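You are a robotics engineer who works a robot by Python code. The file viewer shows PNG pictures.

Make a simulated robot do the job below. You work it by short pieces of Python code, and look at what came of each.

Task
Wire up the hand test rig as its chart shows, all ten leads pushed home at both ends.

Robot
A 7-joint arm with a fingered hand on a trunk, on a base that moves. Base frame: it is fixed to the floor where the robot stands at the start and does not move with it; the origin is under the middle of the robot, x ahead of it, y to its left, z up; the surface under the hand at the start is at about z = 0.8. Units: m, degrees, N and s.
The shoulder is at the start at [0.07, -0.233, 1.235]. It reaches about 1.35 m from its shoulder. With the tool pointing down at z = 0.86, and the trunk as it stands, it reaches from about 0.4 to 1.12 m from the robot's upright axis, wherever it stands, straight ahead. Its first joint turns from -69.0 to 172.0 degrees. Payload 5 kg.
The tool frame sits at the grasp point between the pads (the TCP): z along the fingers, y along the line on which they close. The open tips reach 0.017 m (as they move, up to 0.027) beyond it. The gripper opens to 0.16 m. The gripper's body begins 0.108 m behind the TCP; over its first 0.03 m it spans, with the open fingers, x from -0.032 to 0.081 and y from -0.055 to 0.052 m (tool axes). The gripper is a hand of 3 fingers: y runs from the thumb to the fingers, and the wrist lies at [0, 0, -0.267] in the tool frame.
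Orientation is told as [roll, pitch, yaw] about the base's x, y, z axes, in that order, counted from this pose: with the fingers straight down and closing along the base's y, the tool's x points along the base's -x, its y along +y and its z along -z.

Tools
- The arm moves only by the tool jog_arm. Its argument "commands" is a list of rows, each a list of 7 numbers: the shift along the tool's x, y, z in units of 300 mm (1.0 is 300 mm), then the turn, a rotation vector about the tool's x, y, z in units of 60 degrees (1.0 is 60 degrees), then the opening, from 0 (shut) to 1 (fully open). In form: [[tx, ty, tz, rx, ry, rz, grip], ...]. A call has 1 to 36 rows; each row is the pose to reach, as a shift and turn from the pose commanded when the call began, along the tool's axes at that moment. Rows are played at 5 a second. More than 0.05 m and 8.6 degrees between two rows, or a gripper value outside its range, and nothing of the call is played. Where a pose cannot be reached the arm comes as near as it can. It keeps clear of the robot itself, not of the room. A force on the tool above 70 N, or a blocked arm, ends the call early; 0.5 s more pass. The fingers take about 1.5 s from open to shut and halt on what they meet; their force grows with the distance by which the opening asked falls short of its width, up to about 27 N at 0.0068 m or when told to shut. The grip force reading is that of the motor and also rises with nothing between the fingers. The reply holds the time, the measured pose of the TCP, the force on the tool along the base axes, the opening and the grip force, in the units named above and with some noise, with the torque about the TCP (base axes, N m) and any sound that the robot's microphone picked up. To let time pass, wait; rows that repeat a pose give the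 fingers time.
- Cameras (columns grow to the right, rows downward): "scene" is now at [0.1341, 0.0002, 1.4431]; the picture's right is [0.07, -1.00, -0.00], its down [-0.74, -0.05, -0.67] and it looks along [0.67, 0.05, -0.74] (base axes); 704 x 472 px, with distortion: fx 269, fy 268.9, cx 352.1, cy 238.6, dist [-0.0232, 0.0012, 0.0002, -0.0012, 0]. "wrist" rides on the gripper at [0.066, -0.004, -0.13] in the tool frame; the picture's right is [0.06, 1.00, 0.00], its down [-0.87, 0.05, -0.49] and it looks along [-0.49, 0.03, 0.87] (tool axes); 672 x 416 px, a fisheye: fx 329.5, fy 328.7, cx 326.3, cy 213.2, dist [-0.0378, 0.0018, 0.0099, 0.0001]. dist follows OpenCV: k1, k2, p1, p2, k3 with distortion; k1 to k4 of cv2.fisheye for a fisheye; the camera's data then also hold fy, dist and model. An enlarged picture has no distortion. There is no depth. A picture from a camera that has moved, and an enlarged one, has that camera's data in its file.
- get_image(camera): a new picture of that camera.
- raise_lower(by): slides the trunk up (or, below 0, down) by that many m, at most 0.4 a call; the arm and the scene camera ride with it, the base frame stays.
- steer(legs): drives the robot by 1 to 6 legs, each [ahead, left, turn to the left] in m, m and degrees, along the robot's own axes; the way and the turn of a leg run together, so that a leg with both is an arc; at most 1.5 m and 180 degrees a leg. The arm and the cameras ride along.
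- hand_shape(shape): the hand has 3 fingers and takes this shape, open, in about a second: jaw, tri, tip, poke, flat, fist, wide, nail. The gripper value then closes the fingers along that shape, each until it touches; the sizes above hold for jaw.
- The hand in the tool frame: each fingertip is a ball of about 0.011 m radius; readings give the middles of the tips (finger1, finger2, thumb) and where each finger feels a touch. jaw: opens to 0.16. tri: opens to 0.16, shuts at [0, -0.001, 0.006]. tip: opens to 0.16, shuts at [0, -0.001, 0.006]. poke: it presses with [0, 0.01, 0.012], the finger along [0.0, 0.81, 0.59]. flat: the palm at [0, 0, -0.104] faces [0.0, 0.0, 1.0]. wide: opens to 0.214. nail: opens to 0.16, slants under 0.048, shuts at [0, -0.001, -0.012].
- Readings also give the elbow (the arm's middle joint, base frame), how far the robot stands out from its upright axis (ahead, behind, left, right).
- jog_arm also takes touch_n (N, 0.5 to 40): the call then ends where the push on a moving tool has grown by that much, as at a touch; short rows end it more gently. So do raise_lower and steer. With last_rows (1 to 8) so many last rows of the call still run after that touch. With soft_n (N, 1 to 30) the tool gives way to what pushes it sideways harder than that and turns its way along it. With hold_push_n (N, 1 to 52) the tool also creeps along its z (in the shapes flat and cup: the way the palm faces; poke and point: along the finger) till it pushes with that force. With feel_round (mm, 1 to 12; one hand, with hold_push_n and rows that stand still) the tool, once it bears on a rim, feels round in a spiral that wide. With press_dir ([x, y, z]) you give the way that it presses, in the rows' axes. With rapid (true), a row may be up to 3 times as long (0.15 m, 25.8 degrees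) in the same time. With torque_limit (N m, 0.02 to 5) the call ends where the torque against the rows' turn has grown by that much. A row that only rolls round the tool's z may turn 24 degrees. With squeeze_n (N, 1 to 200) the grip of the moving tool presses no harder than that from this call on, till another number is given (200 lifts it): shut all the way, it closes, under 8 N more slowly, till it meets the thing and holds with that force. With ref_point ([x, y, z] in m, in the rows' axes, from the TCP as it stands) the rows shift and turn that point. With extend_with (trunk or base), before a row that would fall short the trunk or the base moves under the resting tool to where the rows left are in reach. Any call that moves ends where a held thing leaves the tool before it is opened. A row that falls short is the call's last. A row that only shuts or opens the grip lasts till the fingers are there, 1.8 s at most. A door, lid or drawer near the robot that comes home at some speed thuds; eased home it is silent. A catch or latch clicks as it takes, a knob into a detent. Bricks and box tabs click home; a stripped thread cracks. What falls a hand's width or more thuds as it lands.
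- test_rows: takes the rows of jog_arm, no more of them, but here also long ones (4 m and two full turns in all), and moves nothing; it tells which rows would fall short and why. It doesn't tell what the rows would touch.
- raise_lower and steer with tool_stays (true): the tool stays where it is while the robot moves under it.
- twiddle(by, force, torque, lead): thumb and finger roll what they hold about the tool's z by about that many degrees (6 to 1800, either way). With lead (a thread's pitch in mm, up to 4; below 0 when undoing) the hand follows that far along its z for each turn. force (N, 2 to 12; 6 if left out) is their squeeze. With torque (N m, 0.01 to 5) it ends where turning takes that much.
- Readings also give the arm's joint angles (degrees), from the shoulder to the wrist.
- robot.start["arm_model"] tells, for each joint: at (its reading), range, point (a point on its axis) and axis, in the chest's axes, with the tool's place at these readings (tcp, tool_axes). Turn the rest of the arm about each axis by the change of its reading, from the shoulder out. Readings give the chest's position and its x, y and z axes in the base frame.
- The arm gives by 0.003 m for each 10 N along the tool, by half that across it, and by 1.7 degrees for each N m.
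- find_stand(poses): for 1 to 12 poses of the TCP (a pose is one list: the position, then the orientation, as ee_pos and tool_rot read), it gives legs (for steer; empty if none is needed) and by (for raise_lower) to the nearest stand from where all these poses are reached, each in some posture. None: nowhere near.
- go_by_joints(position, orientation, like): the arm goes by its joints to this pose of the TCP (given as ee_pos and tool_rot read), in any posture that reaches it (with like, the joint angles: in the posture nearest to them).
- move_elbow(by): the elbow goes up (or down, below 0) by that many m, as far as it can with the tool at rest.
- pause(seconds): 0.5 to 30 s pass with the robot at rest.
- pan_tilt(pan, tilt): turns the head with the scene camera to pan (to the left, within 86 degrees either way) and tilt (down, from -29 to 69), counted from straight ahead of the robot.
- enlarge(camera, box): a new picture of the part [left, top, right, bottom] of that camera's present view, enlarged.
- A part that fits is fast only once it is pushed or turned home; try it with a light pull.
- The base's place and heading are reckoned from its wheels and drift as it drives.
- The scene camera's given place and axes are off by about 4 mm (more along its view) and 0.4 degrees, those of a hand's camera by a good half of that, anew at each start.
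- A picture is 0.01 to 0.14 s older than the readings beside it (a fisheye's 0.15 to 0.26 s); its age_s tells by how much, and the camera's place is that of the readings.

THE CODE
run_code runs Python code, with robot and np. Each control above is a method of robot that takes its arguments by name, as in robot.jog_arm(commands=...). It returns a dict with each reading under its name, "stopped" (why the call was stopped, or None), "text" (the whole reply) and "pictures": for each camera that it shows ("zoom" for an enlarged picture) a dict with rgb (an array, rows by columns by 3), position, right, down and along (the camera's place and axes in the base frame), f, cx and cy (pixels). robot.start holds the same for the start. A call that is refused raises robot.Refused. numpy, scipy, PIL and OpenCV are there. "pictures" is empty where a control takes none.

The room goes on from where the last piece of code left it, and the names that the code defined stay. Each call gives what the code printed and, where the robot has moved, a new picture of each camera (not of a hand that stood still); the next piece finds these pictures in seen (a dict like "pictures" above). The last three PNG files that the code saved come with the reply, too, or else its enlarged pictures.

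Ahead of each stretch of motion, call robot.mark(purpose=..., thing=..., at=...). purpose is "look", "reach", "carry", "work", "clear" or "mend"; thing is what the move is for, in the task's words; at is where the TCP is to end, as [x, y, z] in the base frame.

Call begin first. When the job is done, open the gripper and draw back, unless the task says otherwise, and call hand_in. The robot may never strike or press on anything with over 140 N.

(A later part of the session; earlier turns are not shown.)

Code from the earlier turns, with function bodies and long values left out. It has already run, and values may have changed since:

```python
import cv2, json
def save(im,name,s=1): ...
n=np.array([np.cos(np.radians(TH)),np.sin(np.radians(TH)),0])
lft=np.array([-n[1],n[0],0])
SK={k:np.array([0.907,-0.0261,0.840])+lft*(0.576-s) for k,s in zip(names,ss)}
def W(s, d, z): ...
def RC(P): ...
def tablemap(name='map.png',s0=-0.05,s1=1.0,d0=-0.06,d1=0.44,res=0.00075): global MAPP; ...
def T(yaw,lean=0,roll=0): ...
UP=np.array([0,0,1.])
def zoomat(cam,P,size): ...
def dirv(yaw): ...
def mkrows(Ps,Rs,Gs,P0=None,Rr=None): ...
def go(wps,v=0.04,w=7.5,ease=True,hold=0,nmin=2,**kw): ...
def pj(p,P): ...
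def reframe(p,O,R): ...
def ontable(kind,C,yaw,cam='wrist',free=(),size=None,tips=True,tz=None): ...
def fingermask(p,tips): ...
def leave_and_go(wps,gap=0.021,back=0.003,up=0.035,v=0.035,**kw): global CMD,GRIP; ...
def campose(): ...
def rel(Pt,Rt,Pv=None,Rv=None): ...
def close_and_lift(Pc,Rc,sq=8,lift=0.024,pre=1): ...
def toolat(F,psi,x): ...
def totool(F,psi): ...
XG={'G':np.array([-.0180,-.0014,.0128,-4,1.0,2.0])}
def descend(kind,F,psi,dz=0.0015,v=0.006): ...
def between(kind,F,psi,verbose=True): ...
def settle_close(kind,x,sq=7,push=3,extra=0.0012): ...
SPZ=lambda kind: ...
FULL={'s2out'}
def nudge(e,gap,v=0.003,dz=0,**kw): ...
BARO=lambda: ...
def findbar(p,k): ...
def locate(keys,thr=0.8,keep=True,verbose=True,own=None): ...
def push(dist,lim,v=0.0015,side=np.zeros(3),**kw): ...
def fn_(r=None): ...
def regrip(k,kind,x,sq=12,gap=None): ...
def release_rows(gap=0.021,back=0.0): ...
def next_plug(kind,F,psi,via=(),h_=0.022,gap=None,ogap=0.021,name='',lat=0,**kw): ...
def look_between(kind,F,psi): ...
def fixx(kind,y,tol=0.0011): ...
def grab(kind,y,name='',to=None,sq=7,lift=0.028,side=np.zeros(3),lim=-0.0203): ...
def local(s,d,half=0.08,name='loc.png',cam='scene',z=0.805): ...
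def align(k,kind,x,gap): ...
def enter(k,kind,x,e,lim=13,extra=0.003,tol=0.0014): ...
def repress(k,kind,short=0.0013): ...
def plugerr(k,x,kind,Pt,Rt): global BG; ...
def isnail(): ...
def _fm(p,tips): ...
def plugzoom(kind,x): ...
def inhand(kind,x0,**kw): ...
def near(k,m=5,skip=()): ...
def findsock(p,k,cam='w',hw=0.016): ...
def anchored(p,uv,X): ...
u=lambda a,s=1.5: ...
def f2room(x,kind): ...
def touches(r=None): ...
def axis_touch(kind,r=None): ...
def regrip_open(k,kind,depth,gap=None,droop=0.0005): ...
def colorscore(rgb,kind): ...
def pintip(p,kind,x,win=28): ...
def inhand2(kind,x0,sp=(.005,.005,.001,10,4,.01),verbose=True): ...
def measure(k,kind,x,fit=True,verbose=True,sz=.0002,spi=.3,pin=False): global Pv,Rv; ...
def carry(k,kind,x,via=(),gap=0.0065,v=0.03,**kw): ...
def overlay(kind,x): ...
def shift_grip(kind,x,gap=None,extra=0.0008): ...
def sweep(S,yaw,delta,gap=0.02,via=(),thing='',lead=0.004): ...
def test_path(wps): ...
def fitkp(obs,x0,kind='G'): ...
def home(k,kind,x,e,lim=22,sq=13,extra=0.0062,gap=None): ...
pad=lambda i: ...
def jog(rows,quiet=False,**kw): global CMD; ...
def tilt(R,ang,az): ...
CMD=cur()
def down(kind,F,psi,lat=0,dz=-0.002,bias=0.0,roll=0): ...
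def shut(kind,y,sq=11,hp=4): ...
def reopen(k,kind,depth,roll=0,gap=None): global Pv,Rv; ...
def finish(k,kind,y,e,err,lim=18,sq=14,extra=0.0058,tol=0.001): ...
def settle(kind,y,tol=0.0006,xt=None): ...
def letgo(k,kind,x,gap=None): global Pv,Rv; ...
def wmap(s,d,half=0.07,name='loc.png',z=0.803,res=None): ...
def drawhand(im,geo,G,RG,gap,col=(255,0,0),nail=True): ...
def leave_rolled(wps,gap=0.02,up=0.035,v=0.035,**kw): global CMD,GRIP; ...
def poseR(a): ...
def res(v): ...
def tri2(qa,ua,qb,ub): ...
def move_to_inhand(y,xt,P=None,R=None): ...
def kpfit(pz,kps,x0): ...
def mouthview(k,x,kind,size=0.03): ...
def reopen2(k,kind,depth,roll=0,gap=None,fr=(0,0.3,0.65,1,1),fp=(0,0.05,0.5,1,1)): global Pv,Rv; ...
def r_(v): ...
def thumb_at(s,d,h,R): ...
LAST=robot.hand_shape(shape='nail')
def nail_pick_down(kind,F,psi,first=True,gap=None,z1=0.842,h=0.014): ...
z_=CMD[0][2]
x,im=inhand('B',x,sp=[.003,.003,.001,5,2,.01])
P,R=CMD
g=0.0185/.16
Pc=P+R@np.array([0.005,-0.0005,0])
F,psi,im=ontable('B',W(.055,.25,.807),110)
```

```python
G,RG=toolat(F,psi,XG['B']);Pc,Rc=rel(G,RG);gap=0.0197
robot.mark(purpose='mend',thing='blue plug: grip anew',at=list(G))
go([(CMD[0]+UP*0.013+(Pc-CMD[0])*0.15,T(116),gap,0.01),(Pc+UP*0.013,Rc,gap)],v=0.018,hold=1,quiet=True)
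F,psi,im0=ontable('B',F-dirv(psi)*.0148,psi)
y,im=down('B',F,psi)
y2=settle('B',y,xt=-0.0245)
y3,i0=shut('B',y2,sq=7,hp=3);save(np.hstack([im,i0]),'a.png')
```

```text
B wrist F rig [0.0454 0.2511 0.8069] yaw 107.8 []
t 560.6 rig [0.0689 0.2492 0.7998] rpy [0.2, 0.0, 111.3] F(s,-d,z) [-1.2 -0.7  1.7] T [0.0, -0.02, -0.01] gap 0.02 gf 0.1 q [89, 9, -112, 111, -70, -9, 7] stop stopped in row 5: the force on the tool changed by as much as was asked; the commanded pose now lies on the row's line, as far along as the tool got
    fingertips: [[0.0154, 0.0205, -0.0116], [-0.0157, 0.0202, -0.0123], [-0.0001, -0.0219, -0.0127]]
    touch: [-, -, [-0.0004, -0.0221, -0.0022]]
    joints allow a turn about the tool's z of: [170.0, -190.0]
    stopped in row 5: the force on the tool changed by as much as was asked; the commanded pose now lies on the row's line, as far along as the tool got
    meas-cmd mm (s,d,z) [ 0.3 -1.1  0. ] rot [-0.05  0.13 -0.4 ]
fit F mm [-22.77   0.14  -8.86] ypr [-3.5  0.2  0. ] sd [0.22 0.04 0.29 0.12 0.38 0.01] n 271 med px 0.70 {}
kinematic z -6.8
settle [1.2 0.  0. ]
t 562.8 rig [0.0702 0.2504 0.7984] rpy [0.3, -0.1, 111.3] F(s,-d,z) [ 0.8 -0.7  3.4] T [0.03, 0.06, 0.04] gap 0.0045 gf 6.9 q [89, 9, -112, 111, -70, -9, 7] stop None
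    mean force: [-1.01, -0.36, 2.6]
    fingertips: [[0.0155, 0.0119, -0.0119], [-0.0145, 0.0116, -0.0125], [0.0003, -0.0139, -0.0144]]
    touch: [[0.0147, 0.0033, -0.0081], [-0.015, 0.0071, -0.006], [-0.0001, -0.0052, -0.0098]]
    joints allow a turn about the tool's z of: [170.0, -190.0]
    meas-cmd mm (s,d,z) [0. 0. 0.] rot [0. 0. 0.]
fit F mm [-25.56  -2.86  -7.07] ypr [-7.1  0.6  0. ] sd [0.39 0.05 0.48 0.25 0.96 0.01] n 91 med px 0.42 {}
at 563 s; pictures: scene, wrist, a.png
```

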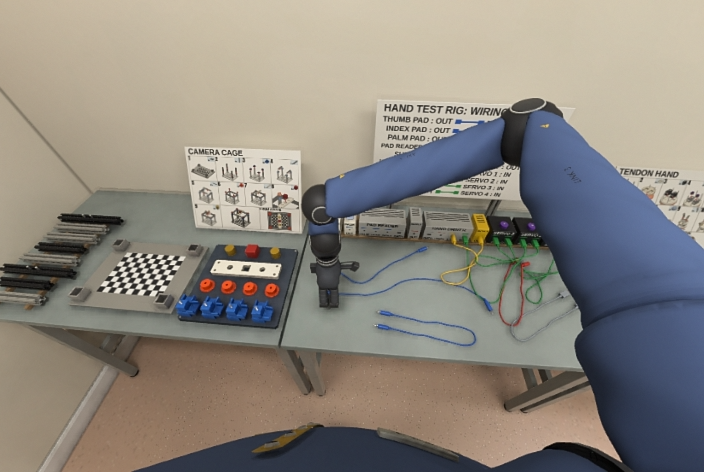

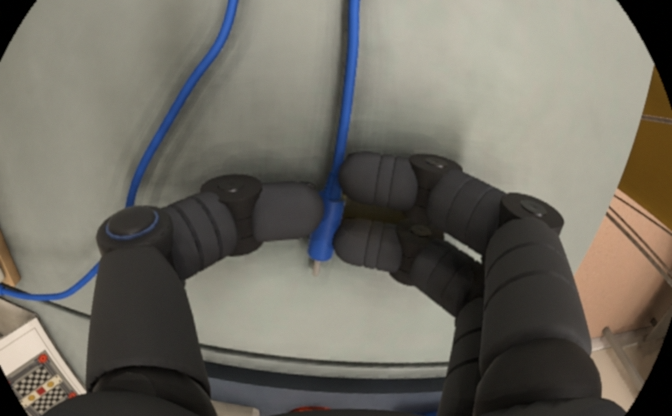

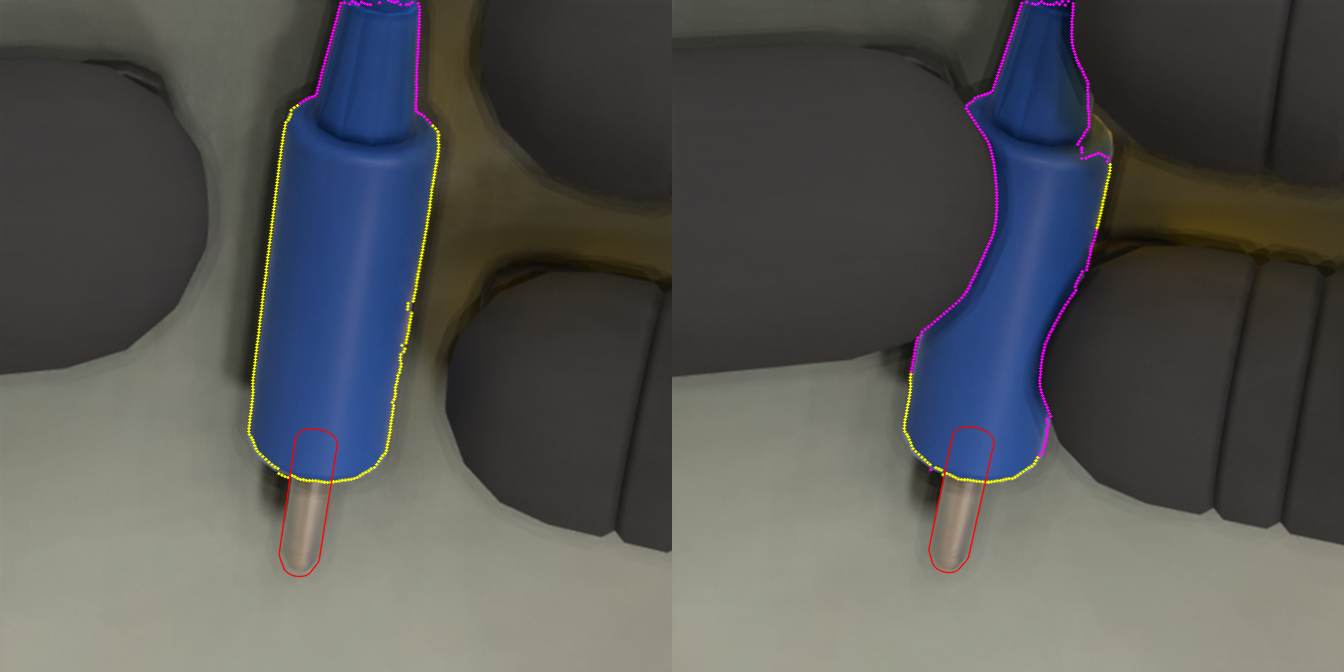

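```python
k='index';robot.mark(purpose='carry',thing='blue plug to INDEX PAD OUT',at=list(SK[k]-n*0.045))
P0,R_=CMD
go([(P0+UP*0.006,R_,None,0.002),(P0+UP*0.026+n*0.012,T(106),None,0.007)],ease=False,hold=1,quiet=True)
x,i1=inhand('B',y3,sp=[.003,.003,.0008,5,1.5,.01]);x[5]=-14
if not LAST['stopped']:
    x,e,im=carry(k,'B',x,via=[(W(.062,.15,.84),T(62,0,8),None)],v=0.024,pin=True,sz=.0006)
    if im is not None: save(im,'a.png')
```

```text
fit F mm [-26.13  -3.36  -6.22] ypr [-7.   0.5  0. ] sd [0.5  0.05 0.62 0.28 1.34 0.01] n 117 med px 0.42 {}
t 568.7 rig [0.0502 0.0483 0.833 ] rpy [14.2, -2.7, 24.0] F(s,-d,z) [0.4 0.2 0.5] T [0.01, -0.06, 0.01] gap 0.0036 gf 6.3 q [83, 17, -99, 91, -65, -4, 66] stop None
    fingertips: [[0.015, 0.011, -0.0118], [-0.0152, 0.0128, -0.0109], [0.0003, -0.0139, -0.0144]]
    touch: [[0.0128, 0.0039, -0.0044], [-0.0138, 0.0041, -0.0092], [-0.0028, -0.0044, -0.0068]]
    joints allow a turn about the tool's z of: [110.0, -260.0]
    meas-cmd mm (s,d,z) [-1.7 -0.6 -0.7] rot [ 0.28 -0.26  0.39]
  seen index bar:index rthumb bar:rthumb | shift [ 2.2 -0.9 -1.2] res 0.9
pin [290. 557.] pred [291. 545.] q 2.14
fit F mm [-26.52  -3.69  -6.7 ] ypr [ -8.2  -4.8 -14. ] sd [0.36 0.03 0.45 0.16 0.46 0.01] n 114 med px 0.61 {}
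nose tip off socket (s,gap,z) mm [2.91 6.12 3.3 ] plug ypr [-2.4 -5.4  0.4] | body gap if level with socket 18.44
at 569 s; pictures: scene, wrist, a.png
```

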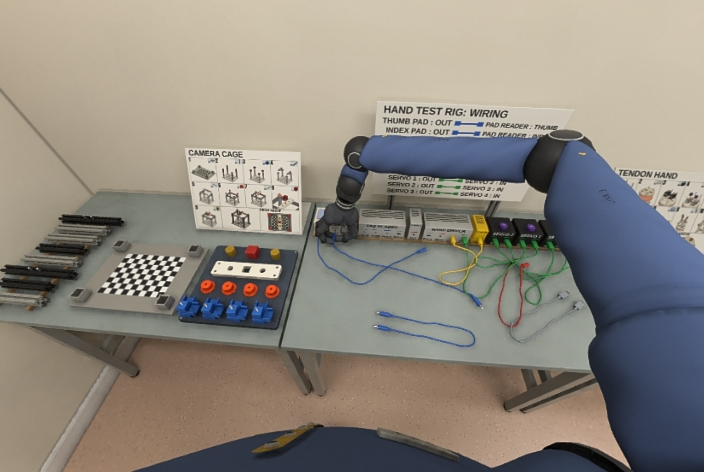

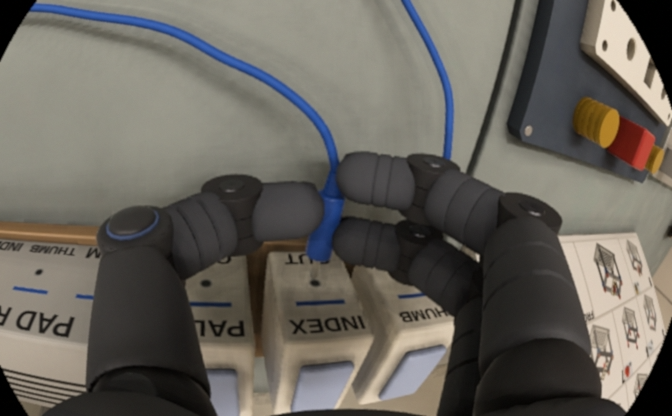

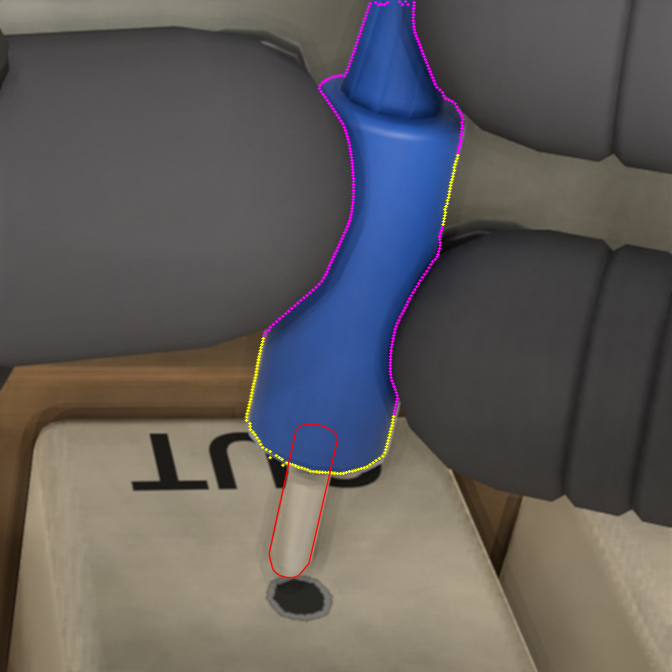

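```python
robot.mark(purpose='work',thing='blue plug into INDEX PAD OUT',at=list(SK[k]-n*0.027))
Pc,Rc,ang=align(k,'B',x,0.002);print(ang)
go([(Pc,Rc,None)],v=0.003,w=4,ease=False,hold=1)
x,e,im=measure(k,'B',x,pin=True,sz=.0006);save(im,'a.png')
```

```text
5.924357319820707
t 569.5 rig [0.0479 0.0457 0.8326] rpy [14.5, 3.2, 26.3] F(s,-d,z) [-0.2  0.1 -0.9] T [-0.02, 0.01, 0.02] gap 0.0036 gf 6.7 q [84, 15, -99, 85, -68, 4, 62] stop None
    fingertips: [[0.015, 0.011, -0.0118], [-0.0152, 0.0128, -0.0109], [0.0003, -0.0139, -0.0144]]
    touch: [[0.0127, 0.0041, -0.0033], [-0.0139, 0.0036, -0.0094], [-0.0032, -0.0044, -0.0067]]
    joints allow a turn about the tool's z of: [110.0, -260.0]
    meas-cmd mm (s,d,z) [-2.8  0.2 -1.7] rot [-0.31  0.03  0.32]
  seen index bar:index | shift [ 3.7 -3.1 -0.3] res 1.0
pin [293. 537.] pred [291. 535.] q 3.10
fit F mm [-26.11  -3.66  -7.11] ypr [ -7.9  -4.  -14. ] sd [0.39 0.04 0.48 0.17 0.49 0.01] n 103 med px 0.68 {}
nose tip off socket (s,gap,z) mm [-0.74  0.74 -1.79] plug ypr [ 0.4  1.1 -0.2] | body gap if level with socket 15.71
at 570 s; pictures: scene, wrist, a.png
```

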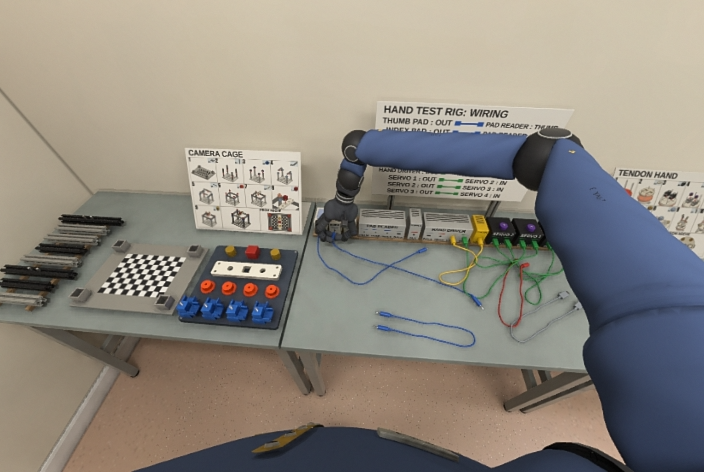

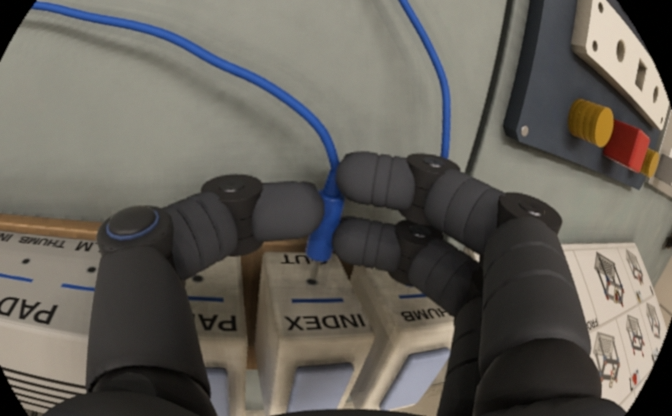

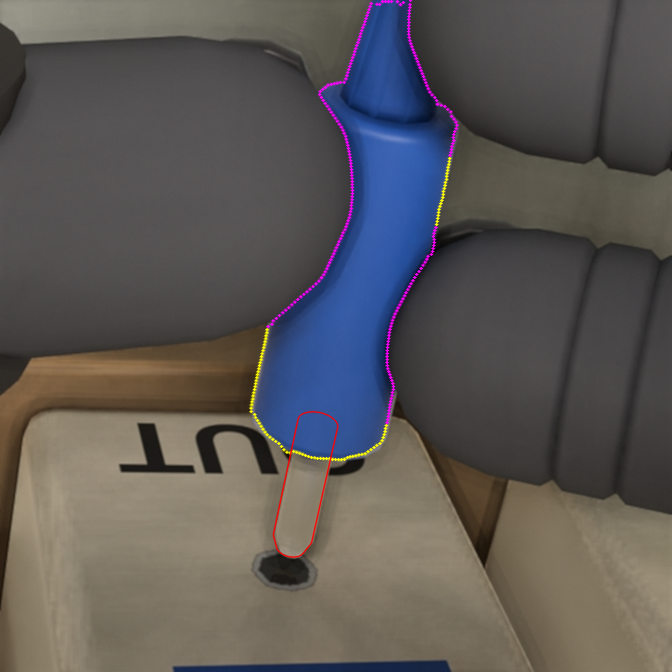

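```python
P,R=CMD;P1=P-lft*0.0007+UP*0.0014
go([(P1,R,None,0.001),(P1+n*0.0125,R,None,0.002)],ease=False,touch_n=5.5,squeeze_n=8)
x,e,im=measure(k,'B',x,sz=.0006,spi=2);save(im,'a.png')
```

```text
t 571.9 rig [0.0505 0.0349 0.8349] rpy [14.5, 3.1, 26.3] F(s,-d,z) [ 0.  -0.5 -0.3] T [0.04, 0.0, -0.02] gap 0.003 gf 8.0 q [84, 15, -99, 84, -68, 4, 61] stop stopped in row 8: the force on the tool changed by as much as was asked; the commanded pose now lies on the row's line, as far along as the tool got
    fingertips: [[0.015, 0.011, -0.0118], [-0.015, 0.012, -0.0124], [0.0, -0.014, -0.0128]]
    touch: [[0.0103, 0.0036, -0.0026], [-0.0142, 0.0039, -0.0065], [-0.004, -0.0053, -0.0058]]
    joints allow a turn about the tool's z of: [110.0, -260.0]
    stopped in row 8: the force on the tool changed by as much as was asked; the commanded pose now lies on the row's line, as far along as the tool got
    meas-cmd mm (s,d,z) [-0.9 -0.  -0.7] rot [-0.26 -0.06  0.32]
  seen bar:index | shift [ 2.6 -2.2  0.1] res 0.1
fit F mm [-24.3   -2.77  -7.07] ypr [ -6.  -3. -14.] sd [0.47 0.07 0.58 0.37 1.77 0.01] n 87 med px 0.46 {}
nose tip off socket (s,gap,z) mm [ 0.18 -7.75  1.29] plug ypr [ 2.4  1.5 -0. ] | body gap if level with socket 5.20
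at 572 s; pictures: scene, wrist, a.png
```

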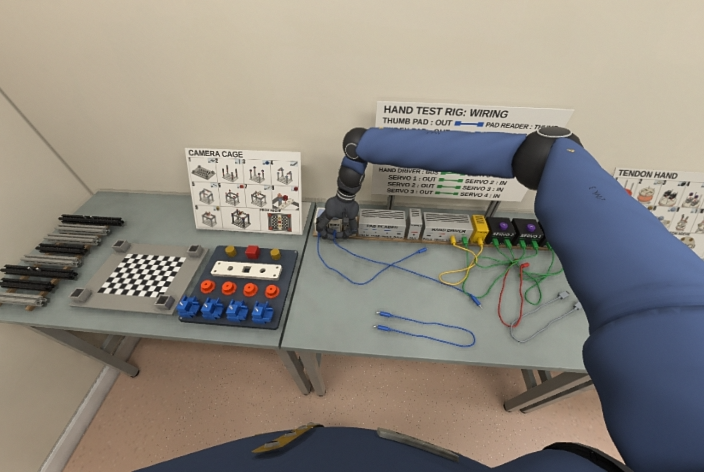

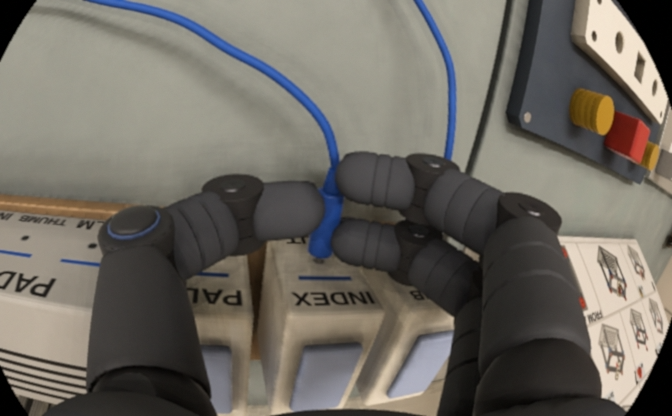

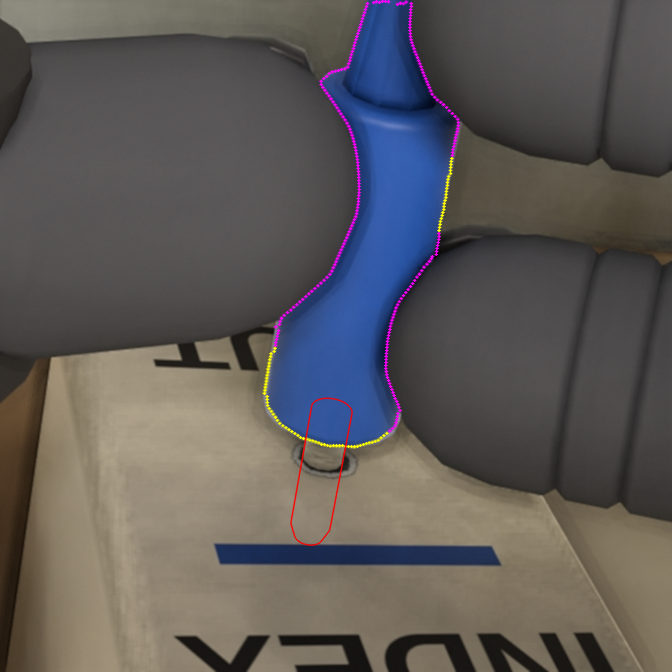

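```python
y,e,err,im=reopen2(k,'B',0.0085,roll=-15,fr=(0,0,0.5,1,1),fp=(0,0,0.5,1,1));save(im,'a.png');print(err)
```

```text
t 574.0 rig [0.0473 0.035  0.8267] rpy [15.2, -1.9, 23.4] F(s,-d,z) [-0.1  0.1 -0.1] T [0.0, 0.04, -0.04] gap 0.0151 gf 0.1 q [82, 17, -99, 88, -64, -2, 64] stop None
    fingertips: [[0.0143, 0.0182, -0.012], [-0.0156, 0.0181, -0.0115], [-0.0004, -0.0198, -0.0135]]
    joints allow a turn about the tool's z of: [110.0, -260.0]
    meas-cmd mm (s,d,z) [-0.7 -0.7 -0.4] rot [ 0.05 -0.32  0.06]
  seen bar:index | shift [ 2.4 -1.5  0.2] res 0.1
fit F mm [-25.63  -2.63 -12.88] ypr [ -4.4   1.5 -15. ] sd [0.22 0.04 0.24 0.14 0.8  0.01] n 248 med px 0.72 {}
nose tip off socket (s,gap,z) mm [ 0.52 -6.95  1.29] plug ypr [2.5 0.8 0.2] | body gap if level with socket 5.81
front on the true axis [-25.7  -2.4 -12.7] wanted [-26.2  -2.8 -12.2]
[ 0.0005  0.0004 -0.0005]
at 574 s; pictures: scene, wrist, a.png
```

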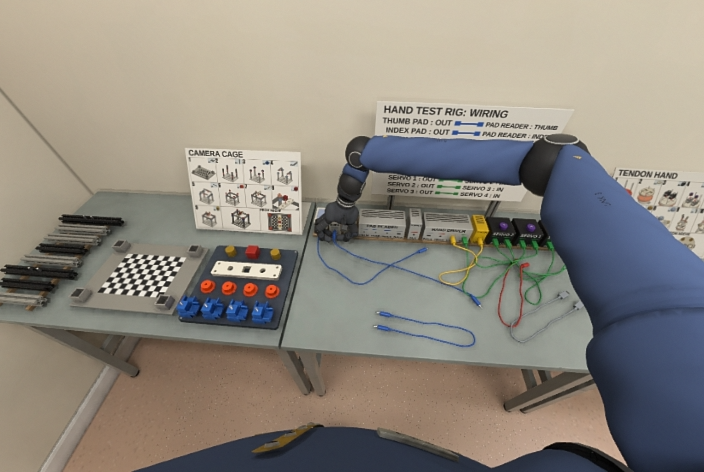

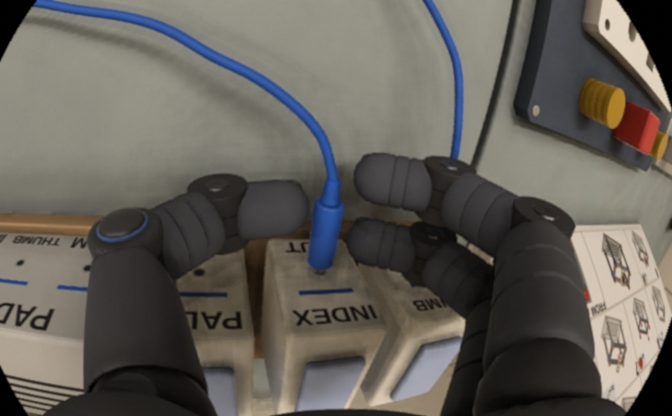

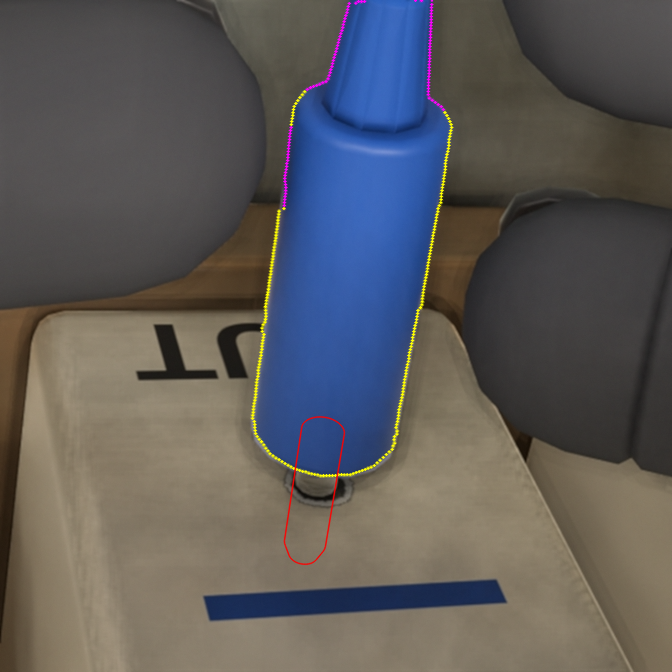

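```python
x,e,im=finish(k,'B',y,e,err,lim=17.5,sq=14,extra=0.0042);save(im,'a.png')
```

```text
t 575.1 rig [0.0476 0.0352 0.8266] rpy [15.3, -1.8, 23.6] F(s,-d,z) [ 0.7 -0.2 -0.3] T [0.0, -0.02, -0.02] gap 0.0054 gf 14.0 q [82, 17, -99, 88, -64, -2, 64] stop None
    mean force: [0.11, -0.3, 0.01]
    fingertips: [[0.0151, 0.0118, -0.0117], [-0.0152, 0.0129, -0.0113], [-0.0008, -0.0154, -0.0129]]
    touch: [[0.0126, 0.0051, -0.0145], [-0.0139, 0.005, -0.0125], [-0.0012, -0.0061, -0.0145]]
    joints allow a turn about the tool's z of: [110.0, -260.0]
    meas-cmd mm (s,d,z) [-0.4 -0.5 -0.5] rot [ 0.1  -0.19  0.26]
t 576.7 rig [0.0458 0.0286 0.8264] rpy [15.1, -1.8, 23.5] F(s,-d,z) [  2.9 -14.4  -0.2] T [0.05, -0.14, -0.13] gap 0.0053 gf 13.9 q [82, 16, -99, 87, -64, -2, 63] stop None
    fingertips: [[0.0151, 0.0118, -0.0117], [-0.015, 0.0117, -0.0129], [-0.0008, -0.0154, -0.0129]]
    touch: [[0.0129, 0.0038, -0.0144], [-0.0151, 0.0043, -0.0129], [-0.0005, -0.0064, -0.0139]]
    joints allow a turn about the tool's z of: [110.0, -260.0]
    heard: snap
    meas-cmd mm (s,d,z) [-2.2  4.2 -0.7] rot [-0.08 -0.27  0.16]
  seen bar:index rpalm bar:rpalm | shift [ 2.5 -2.1  0. ] res 1.7
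fit F mm [-25.89  -2.74 -13.29] ypr [ -6.9   0.4 -15. ] sd [0.35 0.05 0.4  0.23 0.89 0.01] n 117 med px 0.63 {}
nose tip off socket (s,gap,z) mm [  0.08 -14.15   0.21] plug ypr [-0.3  0.3  0.4] | body gap if level with socket -0.38
at 577 s; pictures: scene, wrist, a.png
```

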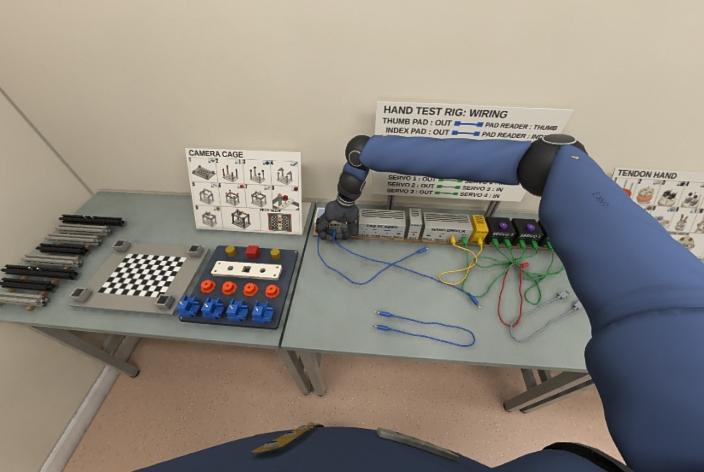

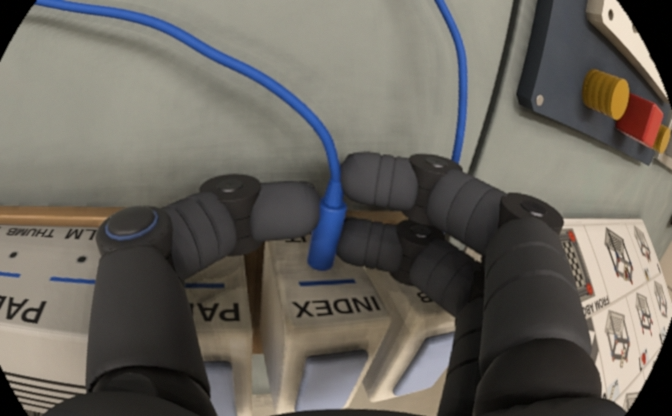

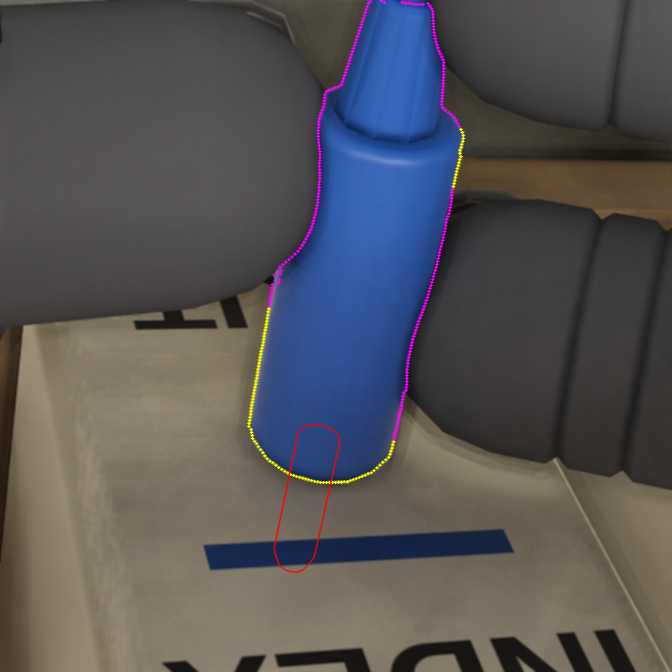

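```python
FULL.add('index');tablemap()
save(zoomat('scene',W(.52,.22,.803),0.2),'a.png',1.3)
```

```text
at 577 s; pictures: map.png, a.png
```

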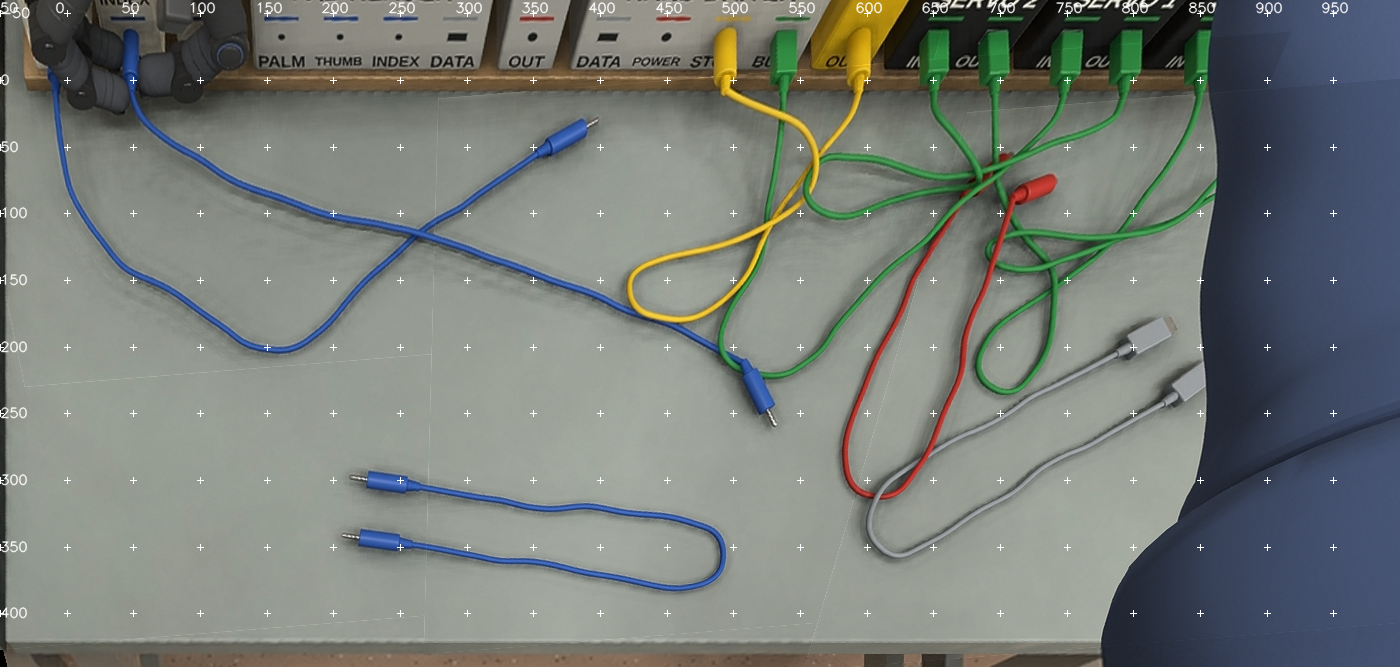

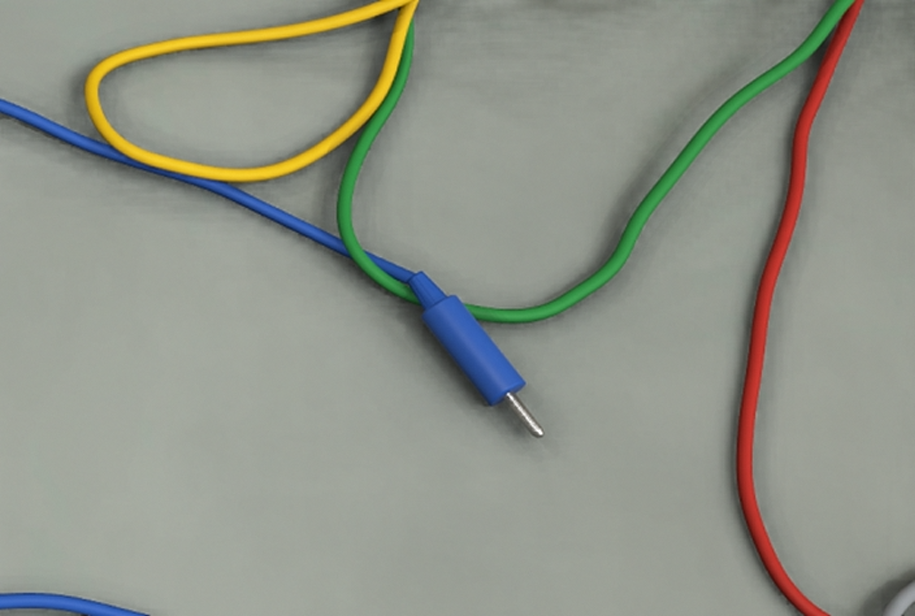

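```python
S=W(.19,.058,.7985);robot.mark(purpose='reach',thing='blue cords: comb them clear',at=list(S))
leave_rolled([(W(.12,.058,.868),T(19,0,5),0.012),(S+UP*0.03,T(17),0.008),(S+UP*0.008,T(17),0.008,0.008)],gap=0.0165,up=0.035,v=0.025)
go([(CMD[0]-UP*0.012,CMD[1],None,0.003)],ease=False,touch_n=2)
robot.mark(purpose='work',thing='comb the blue cords toward me',at=list(W(.06,.33,.80)))
z_=CMD[0][2]+0.0003
go([(W(.165,.11,z_),T(12),None),(W(.115,.21,z_),T(0),None)],v=0.008,ease=False,touch_n=7,hold_push_n=1.5)
tablemap()
```

```text
t 580.1 rig [0.1883 0.0571 0.8055] rpy [-0.1, -0.4, 17.1] F(s,-d,z) [-0.1 -0.3 -0.1] T [-0.02, 0.04, 0.0] gap 0.0077 gf 0.1 q [88, 20, -110, 94, -70, -3, 74] stop None
    fingertips: [[0.0141, 0.0146, -0.0102], [-0.0149, 0.0148, -0.0111], [0.0, -0.0161, -0.0129]]
    joints allow a turn about the tool's z of: [100.0, -260.0]
    meas-cmd mm (s,d,z) [-1.7 -0.9 -1. ] rot [ 0.02 -0.41  0.1 ]
t 581.5 rig [0.1891 0.0574 0.7978] rpy [-0.1, -0.5, 17.3] F(s,-d,z) [-0.1  1.1  1.9] T [0.0, -0.01, 0.01] gap 0.008 gf 0.0 q [88, 20, -110, 94, -70, -4, 74] stop stopped in row 5: the force on the tool changed by as much as was asked; the commanded pose now lies on the row's line, as far along as the tool got
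    fingertips: [[0.0153, 0.0148, -0.0115], [-0.0149, 0.0148, -0.0111], [0.0, -0.0161, -0.0129]]
    touch: [-, [-0.0148, 0.0152, -0.0013], -]
    joints allow a turn about the tool's z of: [100.0, -260.0]
    stopped in row 5: the force on the tool changed by as much as was asked; the commanded pose now lies on the row's line, as far along as the tool got
    meas-cmd mm (s,d,z) [-0.9 -0.6  0. ] rot [ 0.05 -0.51  0.3 ]
t 588.7 rig [0.1151 0.2098 0.8001] rpy [0.1, -0.2, 0.4] F(s,-d,z) [0.1 0.6 0.5] T [-0.02, -0.01, -0.01] gap 0.0089 gf 0.1 q [84, 16, -106, 109, -76, -12, 110] stop None
    fingertips: [[0.0153, 0.0148, -0.0115], [-0.0154, 0.0144, -0.0127], [0.0, -0.0161, -0.0129]]
    touch: [-, -, [0.0001, -0.0149, -0.0006]]
    joints allow a turn about the tool's z of: [60.0, -290.0]
    meas-cmd mm (s,d,z) [0. 0. 0.] rot [0. 0. 0.]
at 589 s; pictures: scene, wrist, map.png
```

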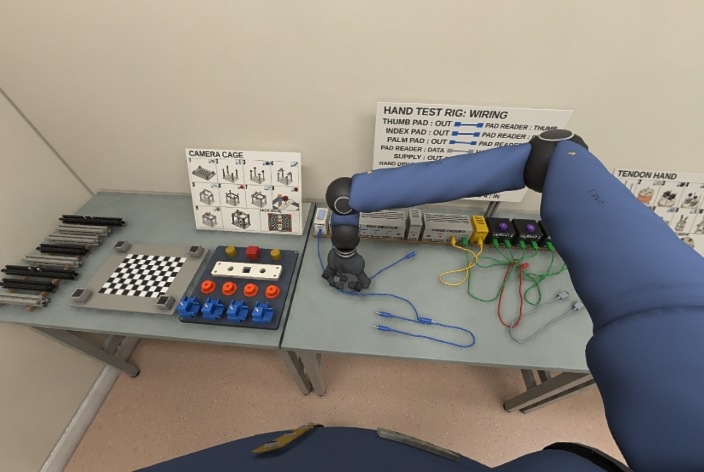

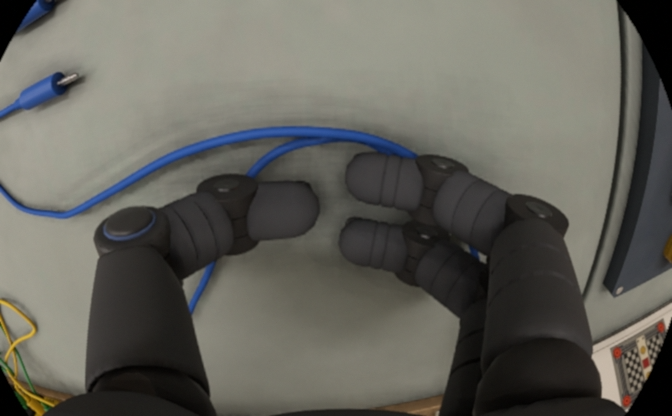

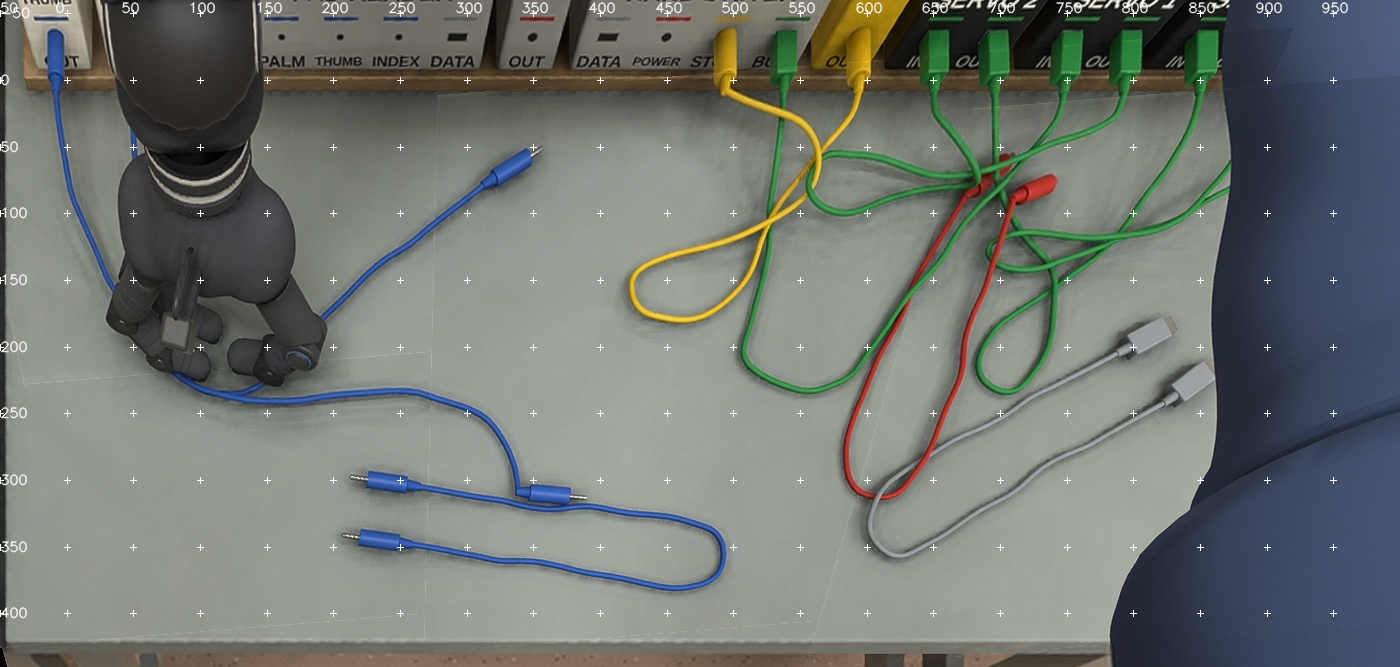

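```python
Rp_=T(30,0,18);TIP=np.array([0,-.0385,.004])
robot.mark(purpose='reach',thing='thumb-pad cord: draw its plug away from the rig',at=list(thumb_at(.037,.135,0,Rp_)))
P,R=CMD
go([(P+UP*0.03+n*0.012,T(4),0.012,0.012),(thumb_at(.045,.14,0.035,Rp_),Rp_,0.054)],v=0.016,hold=1)
Pv,Rv=campose();tp=RC(Pv+Rv@np.array(LAST['fingertips'][2]));print(tp)
im,geo=wmap(.05,.17,0.09);cv2.circle(im,(int((tp[0]-geo[0])/geo[2]),int((tp[1]-geo[1])/geo[2])),int(.0089/geo[2]),(255,0,0),1)
save(np.hstack([im[:700,:700],local(.05,.17,0.09,name=None,z=.803)]),'loc.png')
```

```text
t 591.7 rig [0.0116 0.1498 0.864 ] rpy [17.7, 0.0, 30.1] F(s,-d,z) [ 0.2 -0.2 -0.4] T [0.0, 0.02, 0.0] gap 0.0522 gf 0.1 q [90, 16, -105, 102, -58, 1, 74] stop None
    fingertips: [[0.0155, 0.037, -0.0071], [-0.0147, 0.0369, -0.0067], [-0.0004, -0.0386, -0.0085]]
    joints allow a turn about the tool's z of: [100.0, -260.0]
    meas-cmd mm (s,d,z) [ 1.1  2.1 -0.5] rot [-0.26 -0.15  0.1 ]
[0.05   0.1388 0.8592]
at 592 s; pictures: scene, wrist, loc.png
```

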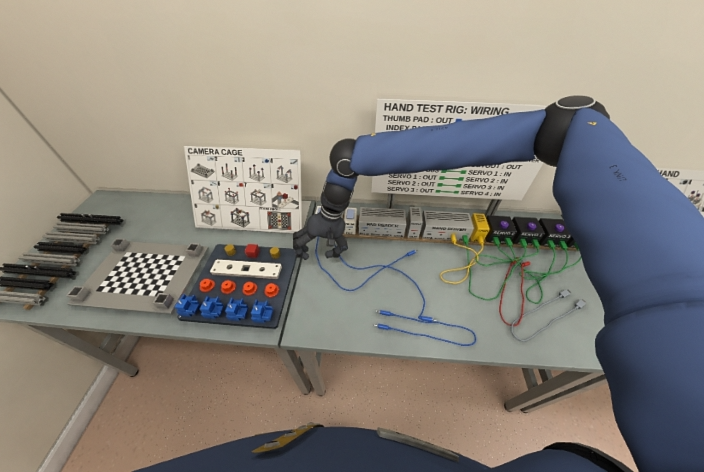

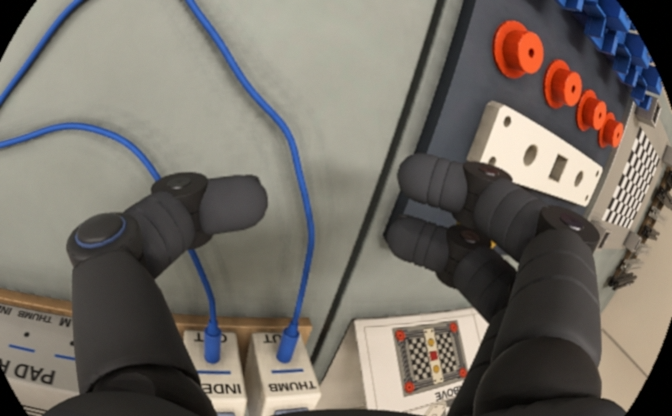

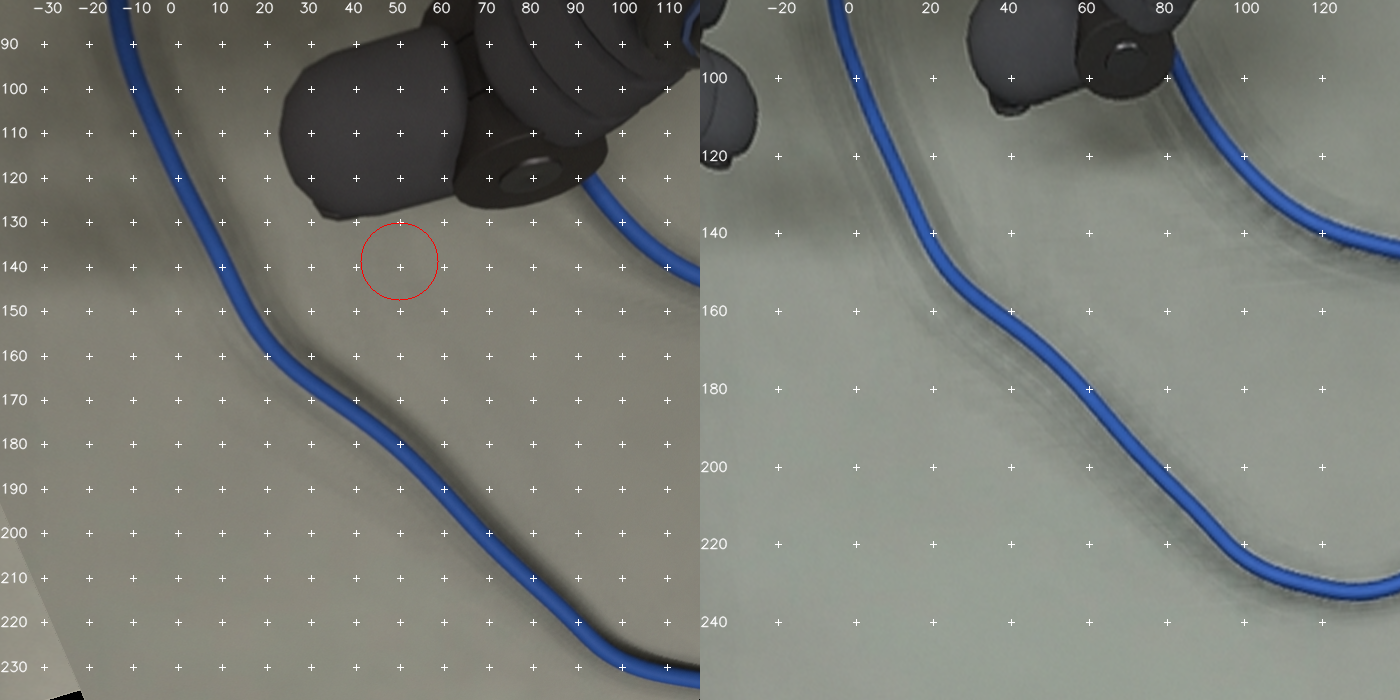

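```python
tablemap()
```

```text
at 592 s; pictures: map.png
```

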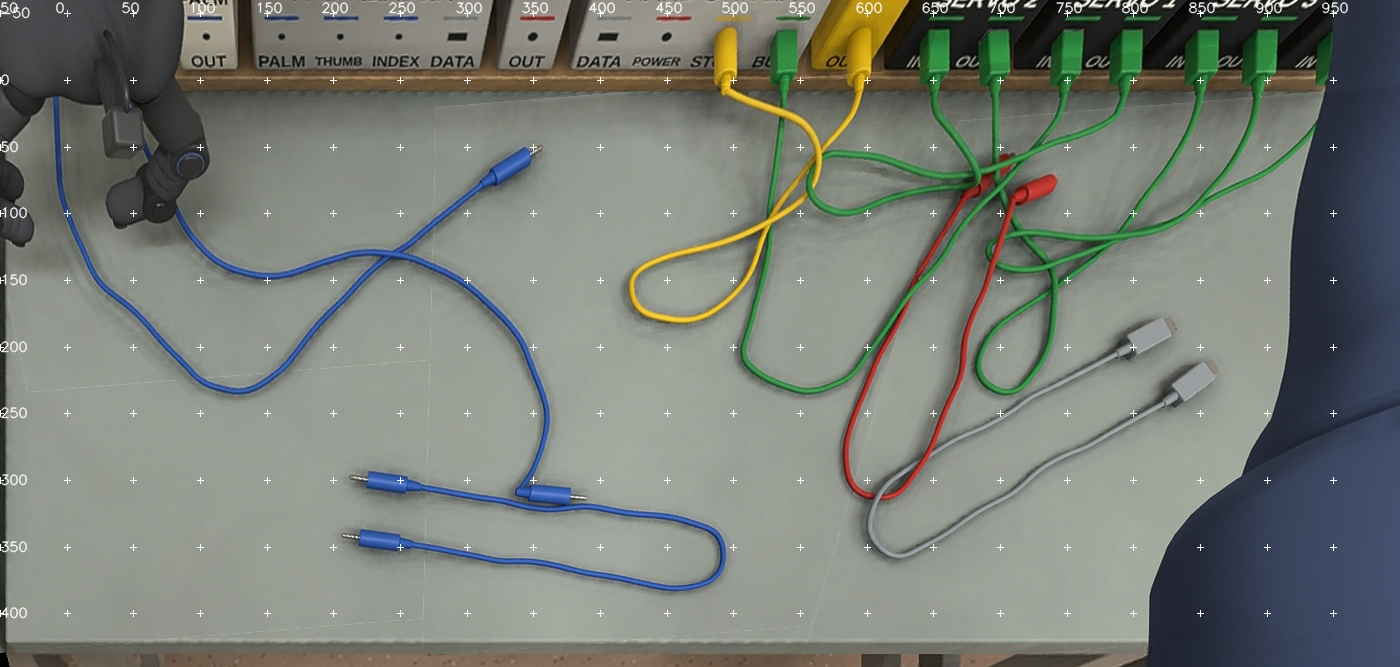

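```python
S=W(.112,.188,.7985)
go([(S+UP*0.04,T(14,0,3),0.02),(S+UP*0.008,T(6),0.008,0.008)],v=0.02,hold=1,quiet=True)
go([(CMD[0]-UP*0.012,CMD[1],None,0.003)],ease=False,touch_n=2,quiet=True)
robot.mark(purpose='work',thing='comb the thumb-pad cord toward me',at=list(W(.028,.325,.80)))
z_=CMD[0][2]+0.0003
go([(W(.08,.24,z_),T(-5),None),(W(.028,.322,z_),T(-12),None)],v=0.008,ease=False,hold_push_n=1.5)
tablemap()
```

```text
t 600.3 rig [0.0264 0.3214 0.7991] rpy [-0.1, -0.1, -12.1] F(s,-d,z) [0.1 1.1 1.4] T [-0.05, 0.0, 0.03] gap 0.0079 gf 0.0 q [84, 4, -107, 115, -76, -12, 140] stop None
    fingertips: [[0.0144, 0.0137, -0.0124], [-0.0152, 0.0144, -0.0118], [0.0001, -0.0173, -0.0136]]
    joints allow a turn about the tool's z of: [30.0, -320.0]
    heard: pop
    meas-cmd mm (s,d,z) [0. 0. 0.] rot [0. 0. 0.]
at 601 s; pictures: scene, wrist, map.png
```

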